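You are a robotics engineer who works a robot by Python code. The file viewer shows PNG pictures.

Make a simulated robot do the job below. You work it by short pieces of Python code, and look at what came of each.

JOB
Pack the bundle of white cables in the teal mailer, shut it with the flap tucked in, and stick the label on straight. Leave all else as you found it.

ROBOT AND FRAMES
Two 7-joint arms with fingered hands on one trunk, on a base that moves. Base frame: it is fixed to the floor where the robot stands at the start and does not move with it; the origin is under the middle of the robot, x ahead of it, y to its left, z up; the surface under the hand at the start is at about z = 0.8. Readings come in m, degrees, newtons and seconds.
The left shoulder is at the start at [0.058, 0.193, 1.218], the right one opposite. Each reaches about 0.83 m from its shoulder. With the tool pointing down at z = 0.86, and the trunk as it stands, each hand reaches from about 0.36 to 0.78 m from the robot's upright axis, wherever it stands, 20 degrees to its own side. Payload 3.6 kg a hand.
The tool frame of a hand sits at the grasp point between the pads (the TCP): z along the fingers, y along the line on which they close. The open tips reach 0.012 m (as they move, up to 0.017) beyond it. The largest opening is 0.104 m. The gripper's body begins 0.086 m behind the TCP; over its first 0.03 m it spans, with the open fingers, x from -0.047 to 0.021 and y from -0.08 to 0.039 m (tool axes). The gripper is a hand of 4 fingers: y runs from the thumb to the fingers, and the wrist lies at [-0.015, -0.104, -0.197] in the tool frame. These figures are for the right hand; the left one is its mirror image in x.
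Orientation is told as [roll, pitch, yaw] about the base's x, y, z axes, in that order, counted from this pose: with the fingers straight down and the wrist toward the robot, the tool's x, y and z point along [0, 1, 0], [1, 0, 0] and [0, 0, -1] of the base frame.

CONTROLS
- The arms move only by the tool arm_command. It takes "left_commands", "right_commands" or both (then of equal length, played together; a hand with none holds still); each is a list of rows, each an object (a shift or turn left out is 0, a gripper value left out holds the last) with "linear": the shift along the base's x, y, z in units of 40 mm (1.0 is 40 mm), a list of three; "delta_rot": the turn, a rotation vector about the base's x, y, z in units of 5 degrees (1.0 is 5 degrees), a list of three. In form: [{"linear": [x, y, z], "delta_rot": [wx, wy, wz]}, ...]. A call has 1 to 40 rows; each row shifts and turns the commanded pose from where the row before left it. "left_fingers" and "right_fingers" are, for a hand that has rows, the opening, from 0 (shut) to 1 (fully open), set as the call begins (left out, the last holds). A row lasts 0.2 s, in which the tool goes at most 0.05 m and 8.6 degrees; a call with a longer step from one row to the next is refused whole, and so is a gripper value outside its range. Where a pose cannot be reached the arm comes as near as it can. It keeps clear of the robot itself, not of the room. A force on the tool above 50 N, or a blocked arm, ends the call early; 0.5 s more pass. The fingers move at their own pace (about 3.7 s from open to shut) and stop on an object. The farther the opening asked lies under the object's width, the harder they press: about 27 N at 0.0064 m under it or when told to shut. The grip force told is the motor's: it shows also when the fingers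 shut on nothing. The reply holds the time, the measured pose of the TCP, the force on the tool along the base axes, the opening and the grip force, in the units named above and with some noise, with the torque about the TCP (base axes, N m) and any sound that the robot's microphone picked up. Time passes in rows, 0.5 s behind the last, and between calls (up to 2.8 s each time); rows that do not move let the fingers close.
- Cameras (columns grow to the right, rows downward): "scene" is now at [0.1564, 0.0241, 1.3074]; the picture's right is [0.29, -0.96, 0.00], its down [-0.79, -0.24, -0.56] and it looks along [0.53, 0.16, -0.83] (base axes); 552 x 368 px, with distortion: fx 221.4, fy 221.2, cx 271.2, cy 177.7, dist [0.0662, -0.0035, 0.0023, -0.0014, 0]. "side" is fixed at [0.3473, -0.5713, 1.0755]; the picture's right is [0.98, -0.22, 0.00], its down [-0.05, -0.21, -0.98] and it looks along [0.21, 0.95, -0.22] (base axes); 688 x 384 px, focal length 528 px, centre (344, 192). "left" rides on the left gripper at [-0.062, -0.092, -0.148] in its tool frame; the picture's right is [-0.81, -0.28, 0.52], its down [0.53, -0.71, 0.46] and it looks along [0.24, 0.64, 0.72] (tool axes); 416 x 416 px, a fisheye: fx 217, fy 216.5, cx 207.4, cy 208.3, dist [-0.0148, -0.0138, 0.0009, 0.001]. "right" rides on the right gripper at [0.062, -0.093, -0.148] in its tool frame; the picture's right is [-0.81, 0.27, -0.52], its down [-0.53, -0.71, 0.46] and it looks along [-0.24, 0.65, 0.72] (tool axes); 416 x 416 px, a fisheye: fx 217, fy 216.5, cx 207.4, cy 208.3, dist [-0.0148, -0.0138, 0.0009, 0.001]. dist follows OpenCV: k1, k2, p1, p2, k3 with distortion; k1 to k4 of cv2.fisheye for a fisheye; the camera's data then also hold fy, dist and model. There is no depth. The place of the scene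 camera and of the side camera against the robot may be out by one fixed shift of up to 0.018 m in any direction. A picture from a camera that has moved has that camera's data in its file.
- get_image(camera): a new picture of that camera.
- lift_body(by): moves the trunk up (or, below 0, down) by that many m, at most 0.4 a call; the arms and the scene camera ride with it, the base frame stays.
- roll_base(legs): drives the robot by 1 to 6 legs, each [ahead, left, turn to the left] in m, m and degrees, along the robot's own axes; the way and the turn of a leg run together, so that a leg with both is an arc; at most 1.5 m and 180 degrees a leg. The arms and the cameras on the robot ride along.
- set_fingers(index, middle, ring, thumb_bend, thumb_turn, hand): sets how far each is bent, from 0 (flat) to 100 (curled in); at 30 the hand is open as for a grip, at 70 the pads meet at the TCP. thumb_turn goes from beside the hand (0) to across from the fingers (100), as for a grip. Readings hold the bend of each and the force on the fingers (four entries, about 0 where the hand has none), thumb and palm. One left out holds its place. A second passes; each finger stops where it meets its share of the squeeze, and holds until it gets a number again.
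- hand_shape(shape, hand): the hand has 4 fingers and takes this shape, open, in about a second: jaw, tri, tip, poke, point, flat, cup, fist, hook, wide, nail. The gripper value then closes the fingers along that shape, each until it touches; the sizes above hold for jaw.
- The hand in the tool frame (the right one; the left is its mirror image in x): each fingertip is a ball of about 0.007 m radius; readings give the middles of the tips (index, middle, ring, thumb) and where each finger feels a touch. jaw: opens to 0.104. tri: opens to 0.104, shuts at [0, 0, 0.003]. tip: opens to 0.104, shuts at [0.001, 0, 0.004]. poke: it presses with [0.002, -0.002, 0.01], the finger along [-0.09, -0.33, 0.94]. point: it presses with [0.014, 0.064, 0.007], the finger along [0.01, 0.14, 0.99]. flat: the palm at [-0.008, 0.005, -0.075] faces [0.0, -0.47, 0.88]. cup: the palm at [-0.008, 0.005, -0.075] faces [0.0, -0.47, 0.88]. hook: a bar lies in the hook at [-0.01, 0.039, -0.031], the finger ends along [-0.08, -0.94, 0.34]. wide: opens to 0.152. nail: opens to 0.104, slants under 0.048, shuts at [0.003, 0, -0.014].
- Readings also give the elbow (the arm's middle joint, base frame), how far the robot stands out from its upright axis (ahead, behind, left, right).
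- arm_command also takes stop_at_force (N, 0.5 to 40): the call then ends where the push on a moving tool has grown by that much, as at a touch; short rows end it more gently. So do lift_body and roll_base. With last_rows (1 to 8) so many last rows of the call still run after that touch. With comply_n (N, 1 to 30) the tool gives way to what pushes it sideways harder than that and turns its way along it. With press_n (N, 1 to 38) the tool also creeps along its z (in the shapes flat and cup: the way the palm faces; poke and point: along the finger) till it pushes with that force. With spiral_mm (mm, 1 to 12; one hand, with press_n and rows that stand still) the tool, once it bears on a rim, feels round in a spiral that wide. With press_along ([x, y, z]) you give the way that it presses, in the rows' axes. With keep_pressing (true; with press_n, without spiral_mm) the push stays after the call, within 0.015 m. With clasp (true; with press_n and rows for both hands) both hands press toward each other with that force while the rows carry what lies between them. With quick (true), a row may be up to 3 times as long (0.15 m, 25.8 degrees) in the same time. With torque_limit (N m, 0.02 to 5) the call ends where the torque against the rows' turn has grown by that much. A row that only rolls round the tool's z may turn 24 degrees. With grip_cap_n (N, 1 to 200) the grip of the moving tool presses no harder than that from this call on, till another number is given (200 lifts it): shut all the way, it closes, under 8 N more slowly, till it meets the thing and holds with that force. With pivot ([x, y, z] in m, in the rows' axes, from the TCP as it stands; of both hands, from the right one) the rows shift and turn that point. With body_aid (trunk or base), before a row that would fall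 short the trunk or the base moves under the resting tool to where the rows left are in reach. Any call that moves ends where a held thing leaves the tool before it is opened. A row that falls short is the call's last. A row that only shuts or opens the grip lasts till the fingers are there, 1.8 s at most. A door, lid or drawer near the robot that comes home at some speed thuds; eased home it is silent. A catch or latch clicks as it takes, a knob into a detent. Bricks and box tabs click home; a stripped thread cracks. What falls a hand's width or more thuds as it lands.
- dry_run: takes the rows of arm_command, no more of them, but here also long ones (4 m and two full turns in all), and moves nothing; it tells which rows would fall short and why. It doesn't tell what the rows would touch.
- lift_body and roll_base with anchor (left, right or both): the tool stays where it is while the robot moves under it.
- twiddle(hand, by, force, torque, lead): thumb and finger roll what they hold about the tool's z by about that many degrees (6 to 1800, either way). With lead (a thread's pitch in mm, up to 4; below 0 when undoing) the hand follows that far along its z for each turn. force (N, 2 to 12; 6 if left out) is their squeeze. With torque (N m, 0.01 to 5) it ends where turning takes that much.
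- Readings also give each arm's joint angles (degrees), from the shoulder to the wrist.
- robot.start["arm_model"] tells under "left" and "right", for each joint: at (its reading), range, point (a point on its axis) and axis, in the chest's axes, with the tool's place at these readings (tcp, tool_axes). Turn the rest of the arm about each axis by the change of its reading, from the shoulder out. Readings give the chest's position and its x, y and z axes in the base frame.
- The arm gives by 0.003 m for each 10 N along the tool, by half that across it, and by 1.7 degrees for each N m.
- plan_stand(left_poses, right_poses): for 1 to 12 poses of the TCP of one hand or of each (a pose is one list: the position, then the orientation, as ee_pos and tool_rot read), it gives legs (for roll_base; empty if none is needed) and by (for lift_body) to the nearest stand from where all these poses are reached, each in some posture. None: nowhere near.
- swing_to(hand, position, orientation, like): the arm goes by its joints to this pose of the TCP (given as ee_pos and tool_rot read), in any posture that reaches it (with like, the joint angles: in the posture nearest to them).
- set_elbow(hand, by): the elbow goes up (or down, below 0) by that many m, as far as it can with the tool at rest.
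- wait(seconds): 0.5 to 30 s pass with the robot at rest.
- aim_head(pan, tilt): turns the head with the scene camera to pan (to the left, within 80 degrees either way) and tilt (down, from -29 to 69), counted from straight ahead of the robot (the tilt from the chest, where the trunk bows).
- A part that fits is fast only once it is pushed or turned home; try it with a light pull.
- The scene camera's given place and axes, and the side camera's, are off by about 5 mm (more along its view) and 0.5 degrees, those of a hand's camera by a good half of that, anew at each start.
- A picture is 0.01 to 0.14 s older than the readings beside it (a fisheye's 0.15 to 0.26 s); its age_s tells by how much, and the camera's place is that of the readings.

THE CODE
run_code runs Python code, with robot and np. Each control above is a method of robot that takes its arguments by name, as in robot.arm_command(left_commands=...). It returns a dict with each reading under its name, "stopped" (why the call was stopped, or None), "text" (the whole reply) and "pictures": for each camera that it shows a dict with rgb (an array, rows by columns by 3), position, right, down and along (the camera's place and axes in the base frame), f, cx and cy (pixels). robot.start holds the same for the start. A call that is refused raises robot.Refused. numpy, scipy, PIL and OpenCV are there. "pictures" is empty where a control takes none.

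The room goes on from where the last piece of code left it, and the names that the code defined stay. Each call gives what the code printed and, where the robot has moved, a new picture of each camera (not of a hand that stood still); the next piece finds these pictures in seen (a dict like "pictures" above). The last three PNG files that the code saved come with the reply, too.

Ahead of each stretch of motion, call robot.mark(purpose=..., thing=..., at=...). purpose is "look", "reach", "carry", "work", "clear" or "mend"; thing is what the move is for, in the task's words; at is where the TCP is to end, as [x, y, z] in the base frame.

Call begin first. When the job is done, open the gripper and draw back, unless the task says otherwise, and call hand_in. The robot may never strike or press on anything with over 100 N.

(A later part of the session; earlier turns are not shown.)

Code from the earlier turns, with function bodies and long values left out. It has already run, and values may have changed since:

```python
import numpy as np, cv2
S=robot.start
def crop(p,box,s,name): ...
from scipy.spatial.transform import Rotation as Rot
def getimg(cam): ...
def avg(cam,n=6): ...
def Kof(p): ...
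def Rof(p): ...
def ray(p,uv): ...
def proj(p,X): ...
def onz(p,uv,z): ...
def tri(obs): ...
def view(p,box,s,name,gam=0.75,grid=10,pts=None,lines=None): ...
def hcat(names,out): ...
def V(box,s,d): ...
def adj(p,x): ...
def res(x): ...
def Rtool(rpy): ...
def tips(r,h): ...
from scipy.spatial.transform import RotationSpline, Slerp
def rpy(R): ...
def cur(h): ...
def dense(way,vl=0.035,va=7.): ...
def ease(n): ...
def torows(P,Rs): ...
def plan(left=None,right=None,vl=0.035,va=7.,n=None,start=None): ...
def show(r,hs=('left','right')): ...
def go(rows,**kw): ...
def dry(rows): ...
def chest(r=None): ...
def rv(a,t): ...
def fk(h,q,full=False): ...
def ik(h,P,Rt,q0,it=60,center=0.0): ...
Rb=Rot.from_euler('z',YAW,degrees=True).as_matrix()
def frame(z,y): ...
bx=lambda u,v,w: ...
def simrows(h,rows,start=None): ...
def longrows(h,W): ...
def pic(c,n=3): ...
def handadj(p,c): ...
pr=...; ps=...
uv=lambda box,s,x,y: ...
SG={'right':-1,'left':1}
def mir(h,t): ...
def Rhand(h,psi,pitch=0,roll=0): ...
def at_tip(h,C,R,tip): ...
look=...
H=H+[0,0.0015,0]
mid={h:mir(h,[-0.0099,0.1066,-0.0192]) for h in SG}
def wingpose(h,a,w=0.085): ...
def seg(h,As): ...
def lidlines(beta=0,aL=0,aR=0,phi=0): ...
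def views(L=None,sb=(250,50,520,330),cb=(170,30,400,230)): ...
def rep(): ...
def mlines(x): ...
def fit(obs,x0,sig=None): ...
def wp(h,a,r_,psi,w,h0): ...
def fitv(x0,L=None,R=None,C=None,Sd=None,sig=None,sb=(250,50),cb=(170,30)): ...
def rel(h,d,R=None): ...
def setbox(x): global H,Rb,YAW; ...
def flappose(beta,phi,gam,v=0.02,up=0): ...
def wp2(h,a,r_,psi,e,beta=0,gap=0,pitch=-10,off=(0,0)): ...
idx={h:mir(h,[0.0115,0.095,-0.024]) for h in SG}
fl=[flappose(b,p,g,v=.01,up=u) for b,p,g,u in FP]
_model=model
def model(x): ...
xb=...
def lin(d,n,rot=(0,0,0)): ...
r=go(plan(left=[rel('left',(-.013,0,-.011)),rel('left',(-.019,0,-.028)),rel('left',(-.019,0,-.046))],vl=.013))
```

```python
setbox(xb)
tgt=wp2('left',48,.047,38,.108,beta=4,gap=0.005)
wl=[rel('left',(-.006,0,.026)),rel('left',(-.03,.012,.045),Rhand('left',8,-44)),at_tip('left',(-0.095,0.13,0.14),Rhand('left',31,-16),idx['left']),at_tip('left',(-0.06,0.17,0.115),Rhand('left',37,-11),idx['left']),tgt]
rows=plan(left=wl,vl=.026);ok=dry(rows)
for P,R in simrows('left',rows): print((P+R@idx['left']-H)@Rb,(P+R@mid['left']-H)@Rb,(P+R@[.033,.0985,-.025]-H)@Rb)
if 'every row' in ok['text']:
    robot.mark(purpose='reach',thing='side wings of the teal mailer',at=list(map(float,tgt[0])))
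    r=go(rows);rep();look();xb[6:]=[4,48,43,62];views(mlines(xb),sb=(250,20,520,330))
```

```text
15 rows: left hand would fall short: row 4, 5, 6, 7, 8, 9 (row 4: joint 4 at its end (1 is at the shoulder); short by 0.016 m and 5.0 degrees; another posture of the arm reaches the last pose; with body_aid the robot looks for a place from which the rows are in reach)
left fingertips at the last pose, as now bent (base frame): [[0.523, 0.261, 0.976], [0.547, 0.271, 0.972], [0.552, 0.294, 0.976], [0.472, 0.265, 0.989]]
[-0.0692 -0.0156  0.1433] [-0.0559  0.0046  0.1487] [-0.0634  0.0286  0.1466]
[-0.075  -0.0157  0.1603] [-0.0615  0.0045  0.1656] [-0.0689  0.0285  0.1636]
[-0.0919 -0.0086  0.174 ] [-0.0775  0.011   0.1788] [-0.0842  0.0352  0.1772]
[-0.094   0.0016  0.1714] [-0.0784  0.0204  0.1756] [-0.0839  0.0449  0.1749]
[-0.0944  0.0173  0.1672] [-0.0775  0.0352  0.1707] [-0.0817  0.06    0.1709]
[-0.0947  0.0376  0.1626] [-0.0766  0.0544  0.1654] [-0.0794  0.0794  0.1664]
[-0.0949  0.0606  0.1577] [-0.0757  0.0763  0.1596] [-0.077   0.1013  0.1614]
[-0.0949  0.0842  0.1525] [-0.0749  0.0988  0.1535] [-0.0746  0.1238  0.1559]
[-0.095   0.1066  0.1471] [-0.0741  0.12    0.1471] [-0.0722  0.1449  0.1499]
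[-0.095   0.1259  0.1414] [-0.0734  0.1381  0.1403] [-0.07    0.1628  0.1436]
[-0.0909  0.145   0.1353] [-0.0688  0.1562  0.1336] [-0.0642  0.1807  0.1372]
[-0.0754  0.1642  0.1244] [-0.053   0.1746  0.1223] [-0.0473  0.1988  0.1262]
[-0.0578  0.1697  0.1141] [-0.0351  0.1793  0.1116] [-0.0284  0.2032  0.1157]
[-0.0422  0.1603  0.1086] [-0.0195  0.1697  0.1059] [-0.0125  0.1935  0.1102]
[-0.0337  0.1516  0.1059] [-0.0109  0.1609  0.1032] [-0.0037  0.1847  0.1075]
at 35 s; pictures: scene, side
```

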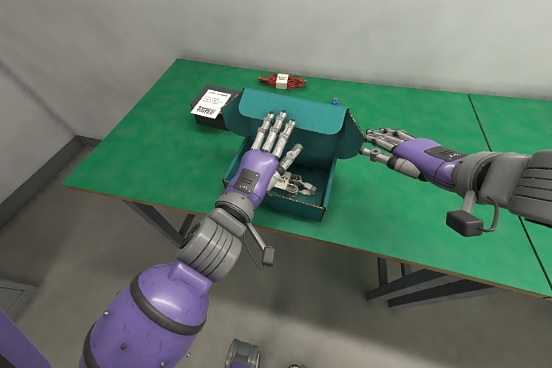

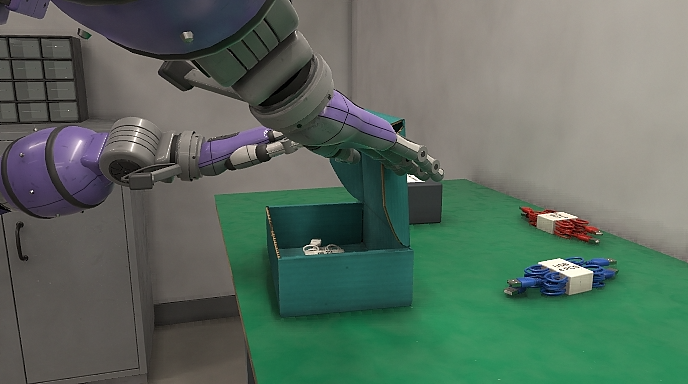

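```python
wl=[at_tip('left',(-0.074,-0.012,0.165),Rhand('left',7,-50),idx['left']),at_tip('left',(-0.083,0.015,0.187),Rhand('left',16,-52),idx['left']),at_tip('left',(-0.075,0.12,0.175),Rhand('left',34,-38),idx['left']),at_tip('left',(-0.045,0.168,0.135),Rhand('left',38,-18),idx['left']),tgt]
rows=plan(left=wl,vl=.03);ok=dry(rows)
for P,R in simrows('left',rows): print((P+R@idx['left']-H)@Rb,(P+R@mid['left']-H)@Rb)
if 'every row' in ok['text']:
    robot.mark(purpose='reach',thing='side wings of the teal mailer',at=list(map(float,tgt[0])))
    r=go(rows);rep();look();xb[6:]=[4,48,43,62];views(mlines(xb),sb=(250,20,520,330))
```

```text
13 rows: every row is in reach
left fingertips at the last pose, as now bent (base frame): [[0.522, 0.261, 0.976], [0.547, 0.271, 0.972], [0.552, 0.294, 0.976], [0.472, 0.265, 0.99]]
[-0.0702 -0.0152  0.1459] [-0.0568  0.0049  0.1514]
[-0.0745 -0.0116  0.1668] [-0.0607  0.0081  0.1726]
[-0.0812  0.0074  0.185 ] [-0.0654  0.0255  0.1911]
[-0.0814  0.0296  0.1855] [-0.064   0.0463  0.1914]
[-0.0792  0.0537  0.1831] [-0.0604  0.069   0.1885]
[-0.0774  0.0787  0.1805] [-0.0574  0.0925  0.1852]
[-0.076   0.1025  0.1776] [-0.0548  0.1148  0.1816]
[-0.074   0.1229  0.1739] [-0.0519  0.1337  0.177 ]
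[-0.0651  0.1441  0.1641] [-0.0426  0.1543  0.1659]
[-0.0545  0.1628  0.1505] [-0.0316  0.1724  0.151 ]
[-0.0447  0.1679  0.1345] [-0.0217  0.1771  0.1335]
[-0.0373  0.1593  0.1165] [-0.0143  0.1686  0.1144]
[-0.0337  0.1516  0.1059] [-0.0109  0.1609  0.1032]
t 38.2 stopped None
left ee_pos=[0.4586, 0.3287, 0.9327] tool_rot=[0.3, -9.6, -38.6] contact_force=[-0.4, -0.1, -0.3] width=0.0 gripper_force=0.0 finger forces=[0.0, 0.0, 0.0, 0.0, 0.1, 0.0] joint angles=[-66.4, 92.6, 69.7, 109.3, -72.6, 27.6, 147.2]
left joints allow a turn about the tool's z of [330.0, 0.0]
right tips in box [[-0.0293, -0.1532, 0.1021], [-0.0071, -0.1659, 0.0972], [-0.0028, -0.1898, 0.1006], [-0.0809, -0.1558, 0.1165]]
left tips in box [[-0.0341, 0.1542, 0.1005], [-0.0124, 0.165, 0.0989], [-0.0056, 0.1879, 0.102], [-0.0851, 0.1572, 0.1172]]
at 38 s; pictures: scene, left, side, a.png, b.png
```

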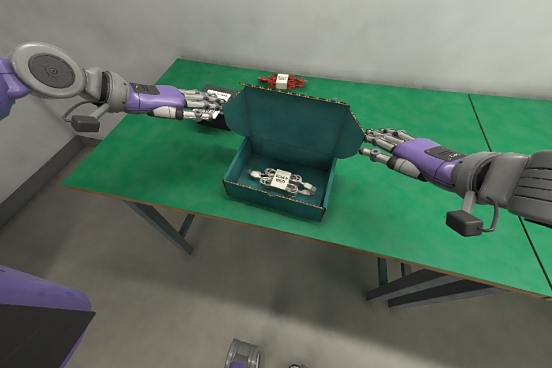

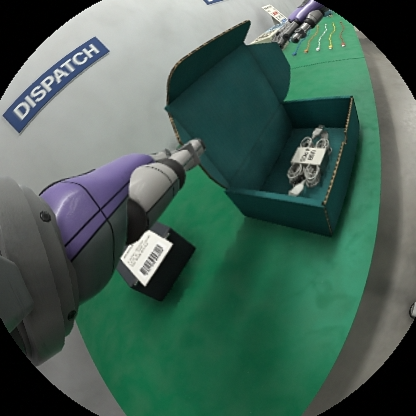

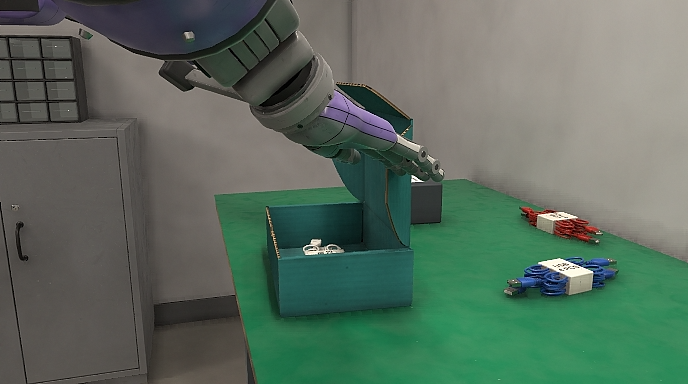

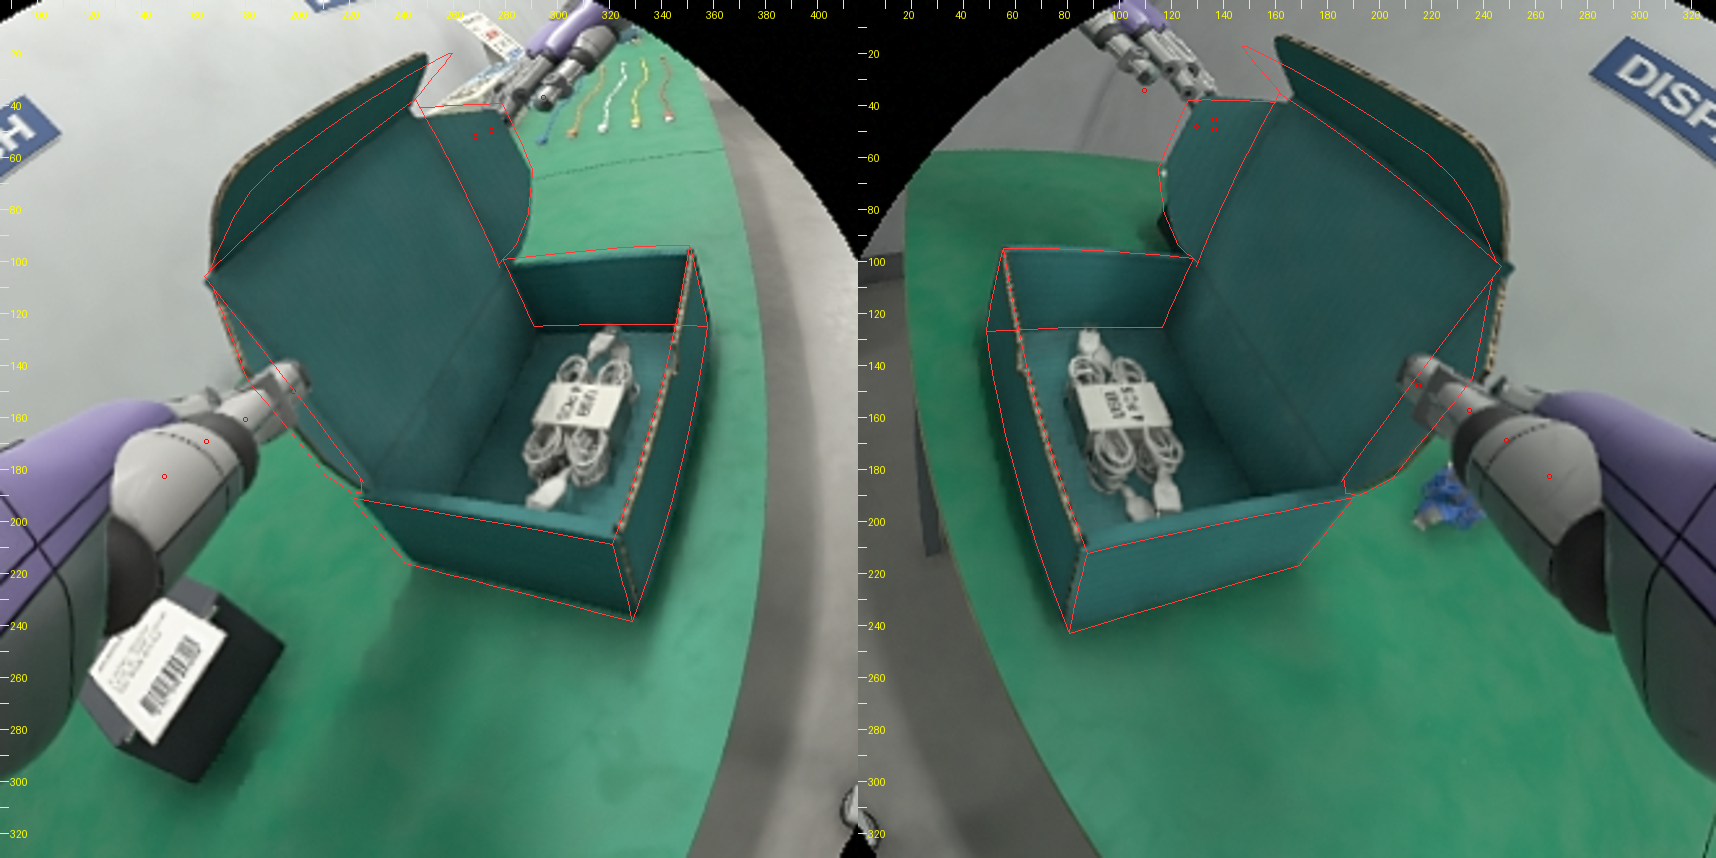

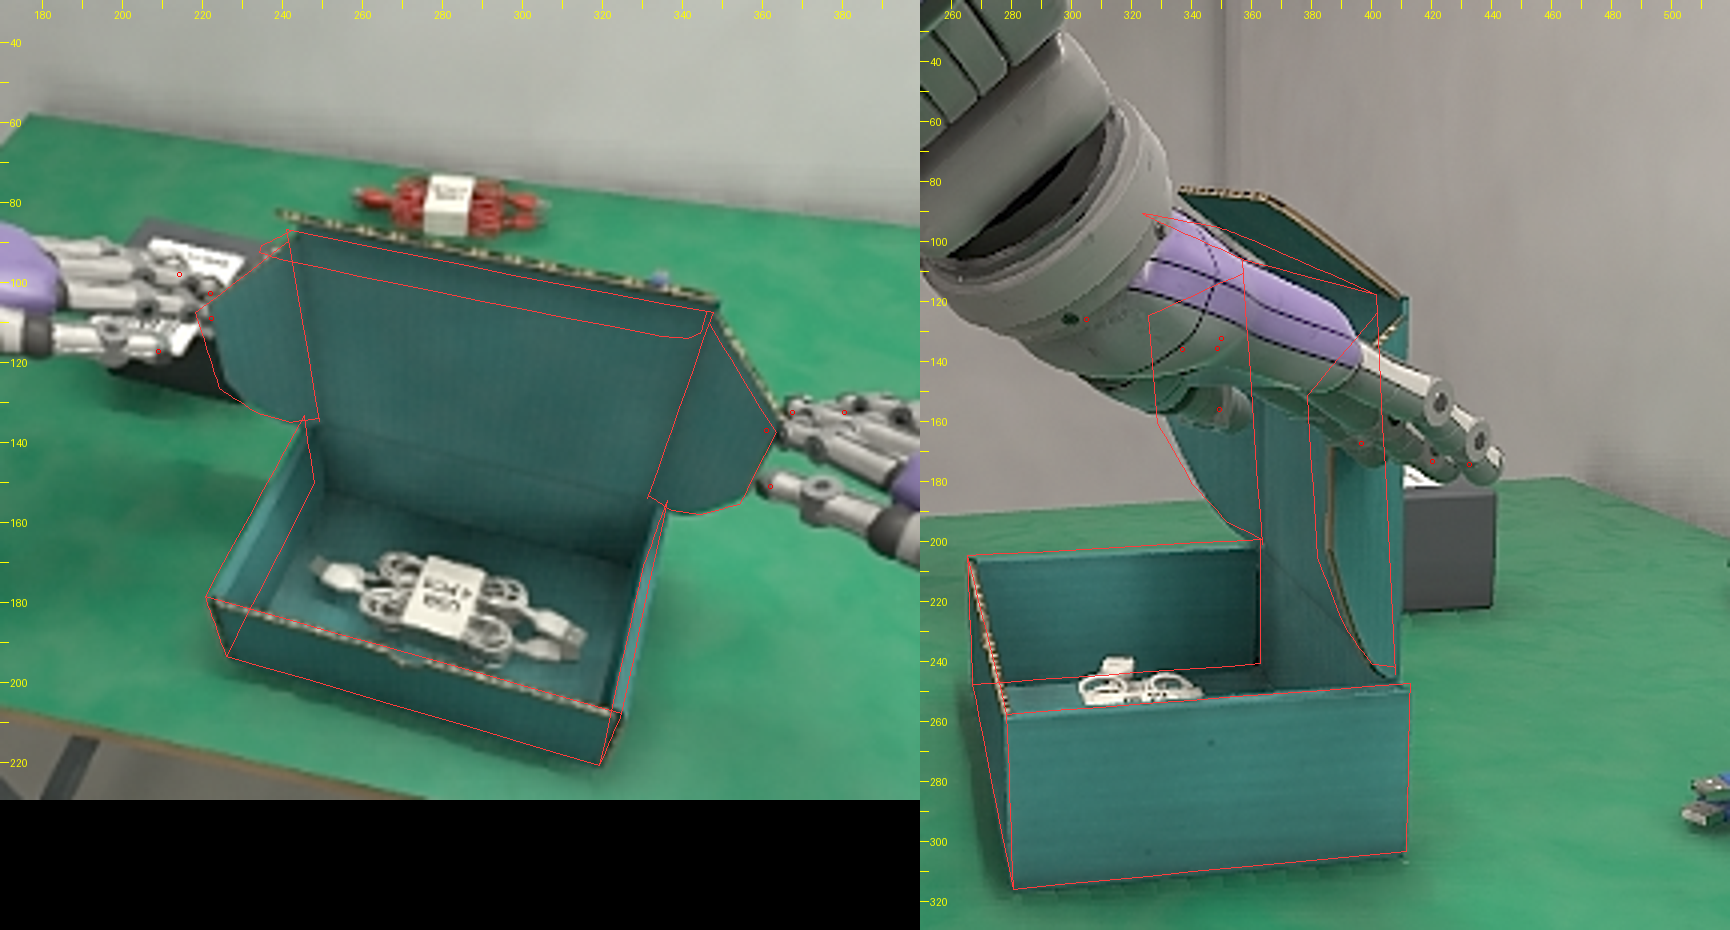

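```python
xb=fitv(np.r_[xb[:6],1,48,43,50],L={'FRT':(692,249),'FLT':(616,538),'FRB':(708,330),'LTL':(204,283),'TR3-TL3':(320,109)},
R={'FRT':(1089,548),'FLT':(1003,247),'LTR':(1515,268),'LTL':(1290,94),'WL':(1193,99),'TR3-TL3':(1400,100)},
C={'FRB':(599,767),'FRT':(624,717),'FLT':(209,599),'TR3-TL3':(500,254),'LTR':(719,301)},
Sd={'FLT':(965,559),'FRT':(1008,718),'FRB':(1014,889),'BRT':(1411,687),'BRB':(1407,852),'WR2':(1331,552),'TR0-TR1':(1330,245),'TR3-TL3':(1225,191),'LTR':(1405,297)},sig=[.02,.02,.001,.3,.3,10,40,40,40,40],sb=(250,20))
setbox(xb);rep()
print(r['left_elbow'],r['right_elbow'])
print([k for k in ok if k not in S], ok.get('left_joint angles'))
def sq(h,psi0,psi1,p1=-10):
    out=[wp2(h,a,rr,psi0,.106,beta=1.5) for a,rr in((55,.046),(68,.045),(81,.043),(93,.042))]
    out+=[wp2(h,93,.042,np.interp(b,[0,62],[psi0,psi1]),.106,beta=b,pitch=np.interp(b,[0,62],[-10,p1])) for b in(10,20,30,40,50,60)]
    return out
for h in SG:
    q=r[h+'_joint angles']
    for P,R in sq(h,37,37): q,e,el=ik(h,P,R,q);print(h,q.round(0),round(e,4),el)
rows=plan(left=sq('left',38,38),right=sq('right',36,36),vl=.012);ok=dry(rows)
```

```text
fit [ 0.5536  0.1079  0.8716  0.0773 -0.2578 -0.3976  0.3362 59.7034 42.5764
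 52.5118] rms 1.093514943879816
right tips in box [[-0.0297, -0.1529, 0.1021], [-0.0076, -0.1658, 0.0972], [-0.0035, -0.1898, 0.1006], [-0.0813, -0.1553, 0.1165]]
left tips in box [[-0.0327, 0.1545, 0.1005], [-0.0109, 0.1651, 0.0989], [-0.004, 0.188, 0.102], [-0.0837, 0.1578, 0.1172]]
[0.0984, 0.5033, 1.2091] [0.2407, -0.4461, 1.2034]
['every row is in reach', 'left fingertips at the last pose, as now bent (base frame)'] None
right [ 113.   58. -112.  129. -148.   40. -119.] 0.0 [ 0.2434 -0.4439  1.2052]
right [ 112.   57. -111.  130. -149.   42. -117.] 0.0 [ 0.2481 -0.4402  1.2026]
right [ 111.   56. -111.  130. -150.   44. -115.] 0.0 [ 0.255  -0.4346  1.2003]
right [ 111.   54. -110.  130. -151.   45. -114.] 0.0 [ 0.2616 -0.4288  1.1985]
right [ 108.   55. -110.  133. -154.   47. -112.] 0.0 [ 0.2574 -0.4316  1.1909]
right [ 105.   55. -111.  135. -159.   48. -110.] 0.0 [ 0.2531 -0.4338  1.1806]
right [ 102.   56. -111.  136. -164.   50. -108.] 0.0 [ 0.2494 -0.4346  1.1691]
right [  85.   57.  -97.  136. -164.   52. -116.] 0.0063 [ 0.2251 -0.4396  1.1252]
right [  66.   57.  -80.  135. -164.   53. -126.] 0.0102 [ 0.1925 -0.438   1.0796]
right [  48.   53.  -64.  133. -164.   54. -137.] 0.0098 [ 0.1551 -0.4277  1.0369]
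left [-66.  93.  69. 112. -79.  26. 155.] 0.0 [0.0985 0.5034 1.2091]
left [-66.  92.  69. 114. -83.  25. 159.] 0.0 [0.0962 0.5037 1.2089]
left [-66.  92.  69. 116. -87.  25. 164.] 0.0 [0.0977 0.5035 1.2088]
left [-66.  93.  68. 118. -91.  25. 168.] 0.0 [0.1004 0.5031 1.2087]
left [-66.  91.  66. 120. -93.  23. 169.] 0.0 [0.0889 0.5045 1.2077]
left [-66.  89.  64. 122. -96.  21. 170.] 0.0 [0.0781 0.5053 1.2063]
left [ -66.   88.   60.  123. -100.   19.  171.] 0.0 [0.0713 0.5056 1.2047]
left [ -65.   88.   55.  123. -104.   16.  172.] 0.0035 [0.0691 0.5056 1.2028]
left [ -59.   88.   45.  122. -109.   12.  172.] 0.0223 [0.0721 0.5053 1.2003]
left [ -66.   91.   49.  120. -120.    8.  172.] 0.0811 [0.0829 0.5046 1.2001]
15 rows: every row is in reach
left fingertips at the last pose, as now bent (base frame): [[0.443, 0.222, 0.888], [0.465, 0.233, 0.886], [0.472, 0.256, 0.889], [0.392, 0.226, 0.905]]
right fingertips at the last pose, as now bent (base frame): [[0.442, -0.006, 0.886], [0.463, -0.019, 0.882], [0.468, -0.042, 0.885], [0.39, -0.007, 0.901]]
at 38 s; pictures: scene, side
```

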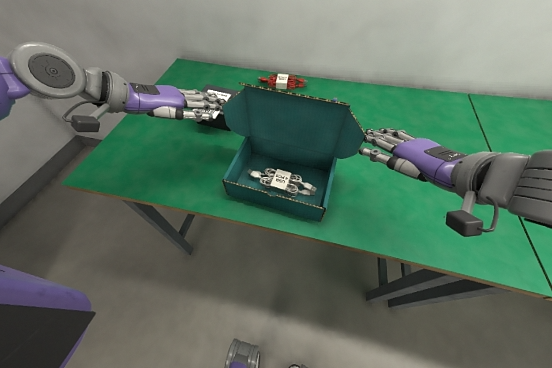

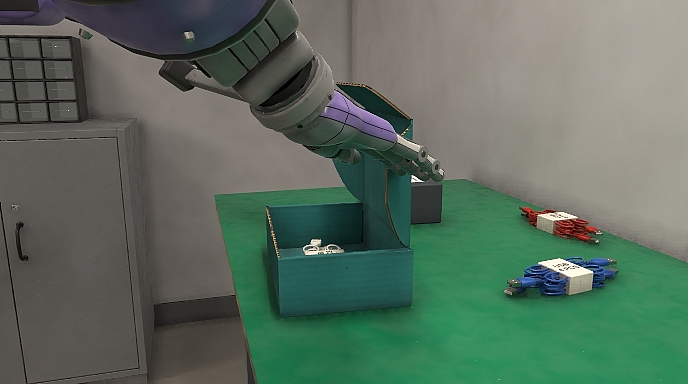

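```python
def wp3(h,a,r_,e,beta,psi,pitch,roll,gap=0,off=(0,0)):
    ar=np.radians(a);b=np.radians(beta)
    nn=r_*np.sin(ar)-(0.008+gap)*np.cos(ar); vv=0.1105+r_*np.cos(ar)+(0.008+gap)*np.sin(ar)
    return at_tip(h,(off[0]-e*np.sin(b)-nn*np.cos(b),off[1]+SG[h]*vv,e*np.cos(b)-nn*np.sin(b)),Rhand(h,psi,pitch,roll),idx[h])
def sq(h,o0,o1,o2,e=.110):
    o0,o1,o2=map(np.array,(o0,o1,o2))
    A_=[wp3(h,a,rr,e,1,*(o0+(o1-o0)*t)) for a,rr,t in((55,.046,.4),(68,.045,.7),(81,.043,.9),(94,.042,1))]
    return A_,[wp3(h,94,.042,e,b,*(o1+(o2-o1)*b/58)) for b in(10,20,30,40,50,58)]
for h,opts in(('left',[((38,-10,0),(44,-10,0),(52,-10,0)),((38,-10,0),(44,-10,12),(48,-10,12)),((38,-10,0),(44,-10,12),(48,-2,12))]),('right',[((36,-10,0),(42,-10,0),(48,-10,0)),((36,-10,0),(44,-10,12),(48,-2,12))])):
    for o in opts:
        q=r[h+'_joint angles'];a_,b_=sq(h,*o);print(h,o)
        for i,(P,R) in enumerate(a_+b_):
            q,e,el=ik(h,P,R,q)
            if i in(3,6,9):print('  ',q.round(0),round(e,4),(P+R@idx[h]-H)@Rb,(P+R@mid[h]-H)@Rb,(P+R@mir(h,[.04,.057,-.047])-H)@Rb)
```

```text
left ((38, -10, 0), (44, -10, 0), (52, -10, 0))
   [-66.  95.  70. 111. -71.  29. 145.] 0.0 [-0.0444  0.1156  0.1092] [-0.0207  0.1224  0.1065] [-0.094   0.1238  0.1253]
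   [-66.  91.  63. 114. -63.  25. 130.] 0.0 [-0.0918  0.1156  0.074 ] [-0.0677  0.1207  0.0713] [-0.1406  0.1274  0.0901]
   [-66.  94.  52. 109. -43.  20. 104.] 0.0 [-0.1158  0.1156  0.0223] [-0.0914  0.1191  0.0196] [-0.1637  0.1306  0.0383]
left ((38, -10, 0), (44, -10, 12), (48, -10, 12))
   [-66.  99.  69. 102. -48.  37. 130.] 0.0 [-0.0444  0.1156  0.1092] [-0.0212  0.1209  0.1023] [-0.0909  0.1284  0.1306]
   [-66.  94.  61. 106. -44.  33. 121.] 0.0 [-0.0918  0.1156  0.074 ] [-0.0684  0.12    0.067 ] [-0.1378  0.13    0.0954]
   [-66.  97.  50. 103. -30.  28. 101.] 0.0 [-0.1158  0.1156  0.0223] [-0.0923  0.1192  0.0153] [-0.1613  0.1316  0.0437]
left ((38, -10, 0), (44, -10, 12), (48, -2, 12))
   [-66.  99.  69. 102. -48.  37. 130.] 0.0 [-0.0444  0.1156  0.1092] [-0.0212  0.1209  0.1023] [-0.0909  0.1284  0.1306]
   [-66.  94.  65. 108. -54.  37. 132.] 0.0 [-0.0918  0.1156  0.074 ] [-0.0688  0.1204  0.0661] [-0.1366  0.1288  0.0984]
   [-66.  97.  57. 107. -55.  33. 128.] 0.0 [-0.1158  0.1156  0.0223] [-0.093   0.12    0.0136] [-0.159   0.1291  0.0494]
right ((36, -10, 0), (42, -10, 0), (48, -10, 0))
   [ 114.   55. -113.  128. -144.   38. -122.] 0.0 [-0.0444 -0.1156  0.1092] [-0.0209 -0.1233  0.1065] [-0.0942 -0.1221  0.1253]
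   [ 106.   58. -114.  133. -156.   38. -119.] 0.0 [-0.0918 -0.1156  0.074 ] [-0.068  -0.122   0.0713] [-0.1412 -0.1248  0.0901]
   [  91.   59. -107.  129. -164.   34. -124.] 0.0001 [-0.1158 -0.1156  0.0223] [-0.0917 -0.1208  0.0196] [-0.1647 -0.1273  0.0383]
right ((36, -10, 0), (44, -10, 12), (48, -2, 12))
   [ 121.   55. -122.  120. -122.   19. -137.] 0.0 [-0.0444 -0.1156  0.1092] [-0.0212 -0.1209  0.1023] [-0.0909 -0.1284  0.1306]
   [ 117.   57. -122.  126. -128.   24. -134.] 0.0 [-0.0918 -0.1156  0.074 ] [-0.0688 -0.1204  0.0661] [-0.1366 -0.1288  0.0984]
   [ 110.   55. -123.  124. -133.   24. -133.] 0.0 [-0.1158 -0.1156  0.0223] [-0.093  -0.12    0.0136] [-0.159  -0.1291  0.0494]
at 38 s; pictures: none, as the robot has not moved
```

```python
OP={'left':((38,-10,0),(43,-10,4),(46,-10,4)),'right':((36,-10,0),(42,-10,7),(45,-8,7))}
SQ={h:sq(h,*OP[h],e=.106) for h in SG}
rows=plan(**{h:SQ[h][0] for h in SG},vl=.010)
rows2=plan(**{h:SQ[h][1] for h in SG},vl=.012,start={h:SQ[h][0][-1] for h in SG})
ok=dry({k:rows[k]+rows2[k] for k in rows})
if 'every row' in ok['text']:
    robot.mark(purpose='work',thing='side wings of the teal mailer',at=list(map(float,SQ['left'][0][-1][0])))
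    r=go(rows);rep();look();xb[6:]=[1,94,94,52];views(mlines(xb),sb=(250,20,520,330))
```

```text
17 rows: every row is in reach
left fingertips at the last pose, as now bent (base frame): [[0.443, 0.222, 0.892], [0.466, 0.229, 0.889], [0.477, 0.25, 0.89], [0.394, 0.234, 0.91]]
right fingertips at the last pose, as now bent (base frame): [[0.442, -0.005, 0.89], [0.465, -0.014, 0.883], [0.474, -0.036, 0.884], [0.393, -0.017, 0.91]]
t 39.9 stopped None
left ee_pos=[0.4544, 0.291, 0.9372] tool_rot=[-4.2, -9.9, -42.9] contact_force=[1.0, 2.9, -0.4] width=0.0959 gripper_force=0.1 finger forces=[2.3, 0.0, 0.1, 0.1, 0.1, 0.0] joint angles=[-58.3, 96.3, 61.1, 109.3, -63.4, 29.0, 141.5]
right ee_pos=[0.4478, -0.0743, 0.9316] tool_rot=[6.9, -9.9, 41.3] contact_force=[0.3, -2.6, -0.8] width=0.0 gripper_force=0.0 finger forces=[2.4, 0.0, 0.1, 0.0, 0.0, 0.0] joint angles=[114.5, 56.0, -114.4, 124.3, -136.9, 29.5, -125.6]
left_touch [[-0.0155, 0.1037, -0.0224], None, None, None]
right_touch [[0.0156, 0.1041, -0.0239], None, None, None]
left joints allow a turn about the tool's z of [330.0, 0.0]
right joints allow a turn about the tool's z of [340.0, -20.0]
right tips in box [[-0.0435, -0.1163, 0.1025], [-0.0195, -0.1247, 0.0962], [-0.0123, -0.1481, 0.097], [-0.0921, -0.125, 0.1215]]
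left tips in box [[-0.0408, 0.1149, 0.1086], [-0.0183, 0.1223, 0.1031], [-0.0092, 0.1446, 0.1044], [-0.0904, 0.1226, 0.125]]
at 40 s; pictures: scene, right, left, side, a.png, b.png
```

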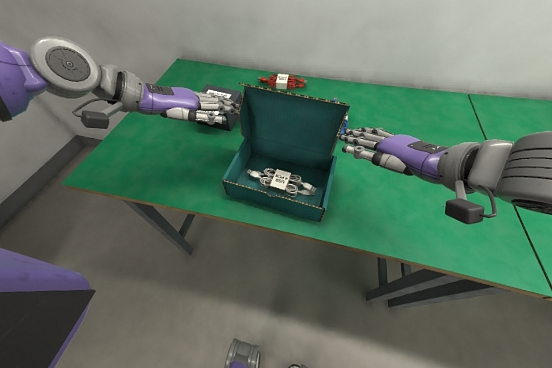

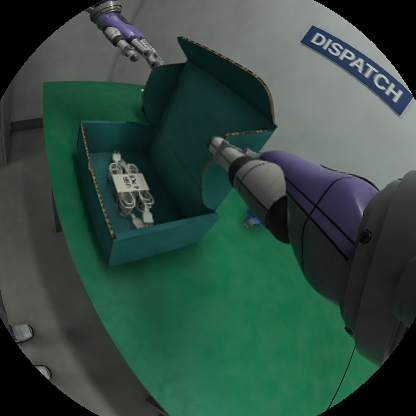

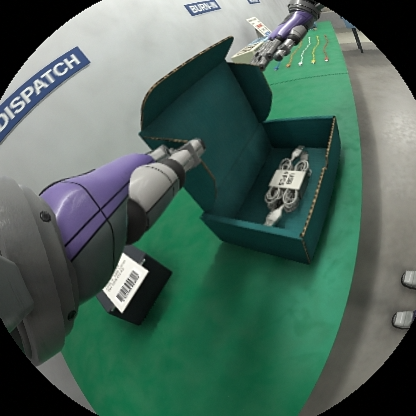

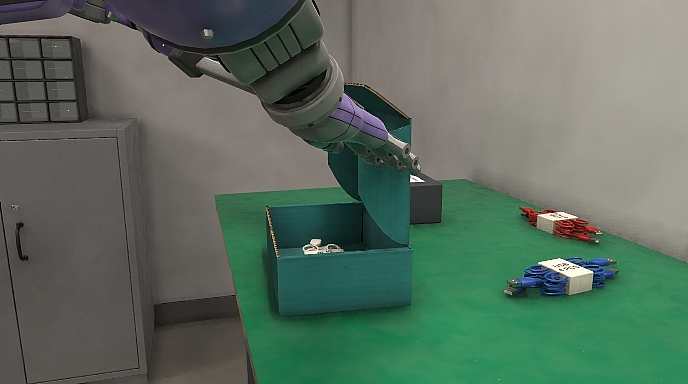

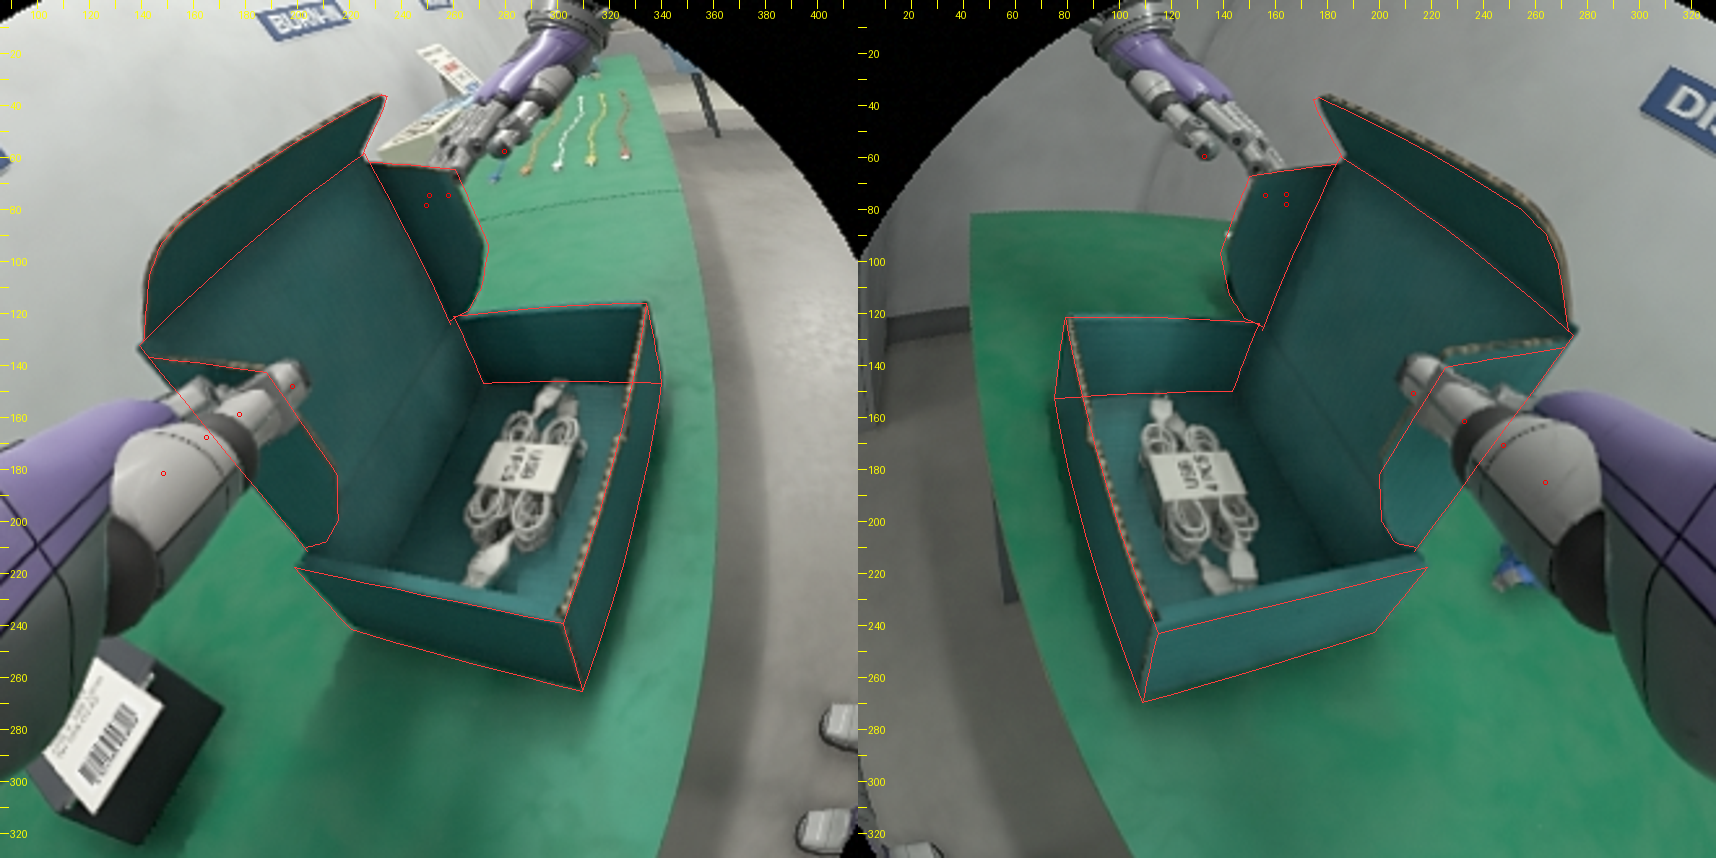

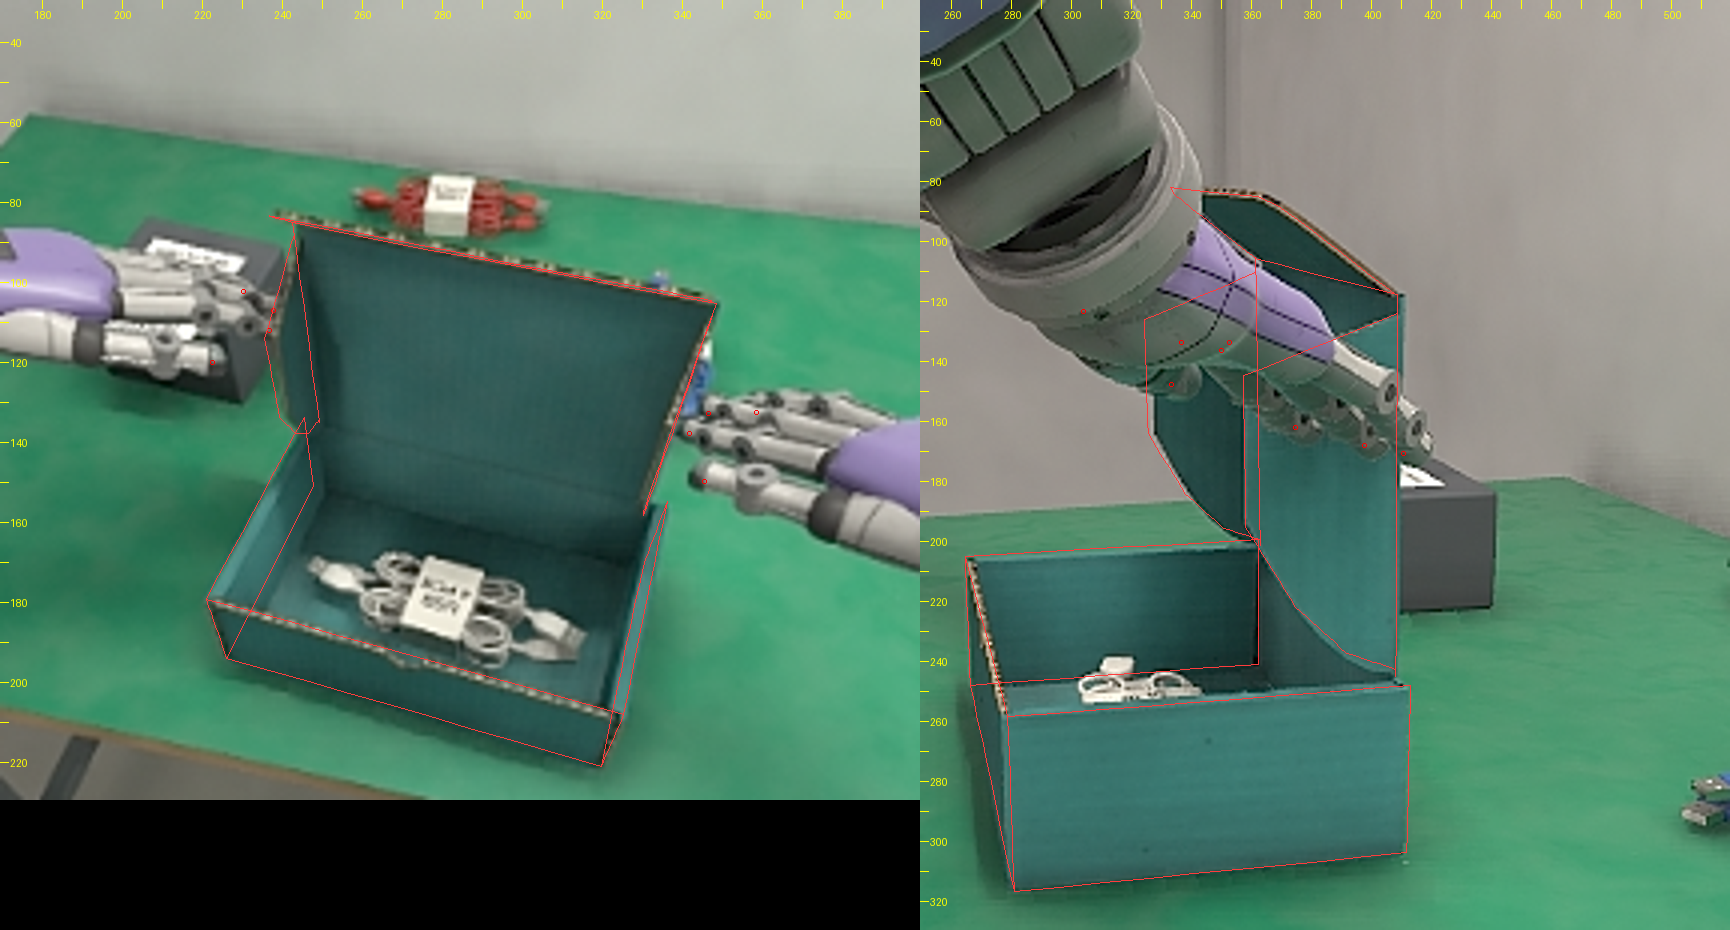

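```python
def arc(h,dbs,o1,shrink=0.0):
    P,R=cur(h);t=(P+R@idx[h]-H)@Rb;out=[];sl=Slerp([0,1],Rot.from_matrix([R,Rhand(h,*o1)]))
    for db in dbs:
        b=np.radians(db);f=db/dbs[-1];k=1-shrink*f/np.hypot(t[0],t[2])
        out.append(at_tip(h,(k*(t[0]*np.cos(b)-t[2]*np.sin(b)),t[1],k*(t[2]*np.cos(b)+t[0]*np.sin(b))),sl(f).as_matrix(),idx[h]))
    return out
def lidbeta(p=None,b0=0,b1=80):
    # edge of the lid's right side in the side picture: teal in front of it, not teal behind it
    p=p or pic('side',1);a=p['rgb'].astype(float);teal=((a[...,2]-a[...,0])>15)&((a[...,1]-a[...,2])<16)
    best=[]
    for b in np.arange(b0,b1,.5):
        br=np.radians(b);e=np.array([-np.sin(br),0,np.cos(br)]);n=np.array([-np.cos(br),0,-np.sin(br)]);s=0
        for sg,o in((1,.0005),(-1,-.0035)):
            Q=proj(p,[bx(*(l*e+o*n+[0,-.111,0])) for l in np.linspace(.02,.145,60)]).round().astype(int);s+=sg*teal[Q[:,1],Q[:,0]].sum()
        best.append((s,b))
    return max(best)
print(lidbeta(ps,-5))
robot.mark(purpose='work',thing='lid of the teal mailer',at=list(map(float,SQ['left'][1][-1][0])))
r=go(plan(**{h:arc(h,[5,10],OP[h][1],0.002) for h in SG},vl=.012));rep();look();print(lidbeta(ps));xb[6]=11;views(mlines(xb),sb=(250,20,520,330))
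```

```text
(np.int64(46), np.float64(1.0))
t 41.5 stopped None
left ee_pos=[0.4352, 0.2921, 0.9264] tool_rot=[-3.8, -9.9, -43.6] contact_force=[0.4, 1.8, 0.6] width=0.0959 gripper_force=0.1 finger forces=[1.8, 0.1, 0.0, 0.0, 0.1, 0.1] joint angles=[-50.6, 94.2, 50.6, 111.8, -63.1, 26.9, 139.1]
right ee_pos=[0.4328, -0.0731, 0.9216] tool_rot=[7.1, -9.8, 41.5] contact_force=[0.6, -2.8, -0.2] width=0.0959 gripper_force=0.0 finger forces=[2.1, 0.0, 0.0, 0.1, 0.1, 0.0] joint angles=[110.8, 57.0, -113.3, 126.2, -141.9, 30.4, -123.3]
left_touch [[-0.0162, 0.1032, -0.0229], None, None, None]
right_touch [[0.017, 0.1041, -0.0271], None, None, None]
left joints allow a turn about the tool's z of [330.0, 0.0]
right joints allow a turn about the tool's z of [340.0, -20.0]
right tips in box [[-0.0578, -0.1141, 0.0972], [-0.0347, -0.1233, 0.0859], [-0.0273, -0.1467, 0.0867], [-0.1072, -0.124, 0.1115]]
left tips in box [[-0.0608, 0.1146, 0.0972], [-0.0383, 0.1222, 0.0923], [-0.029, 0.1443, 0.0938], [-0.1105, 0.1232, 0.1139]]
(np.int64(45), np.float64(6.0))
at 41 s; pictures: scene, right, left, side, a.png, b.png
```

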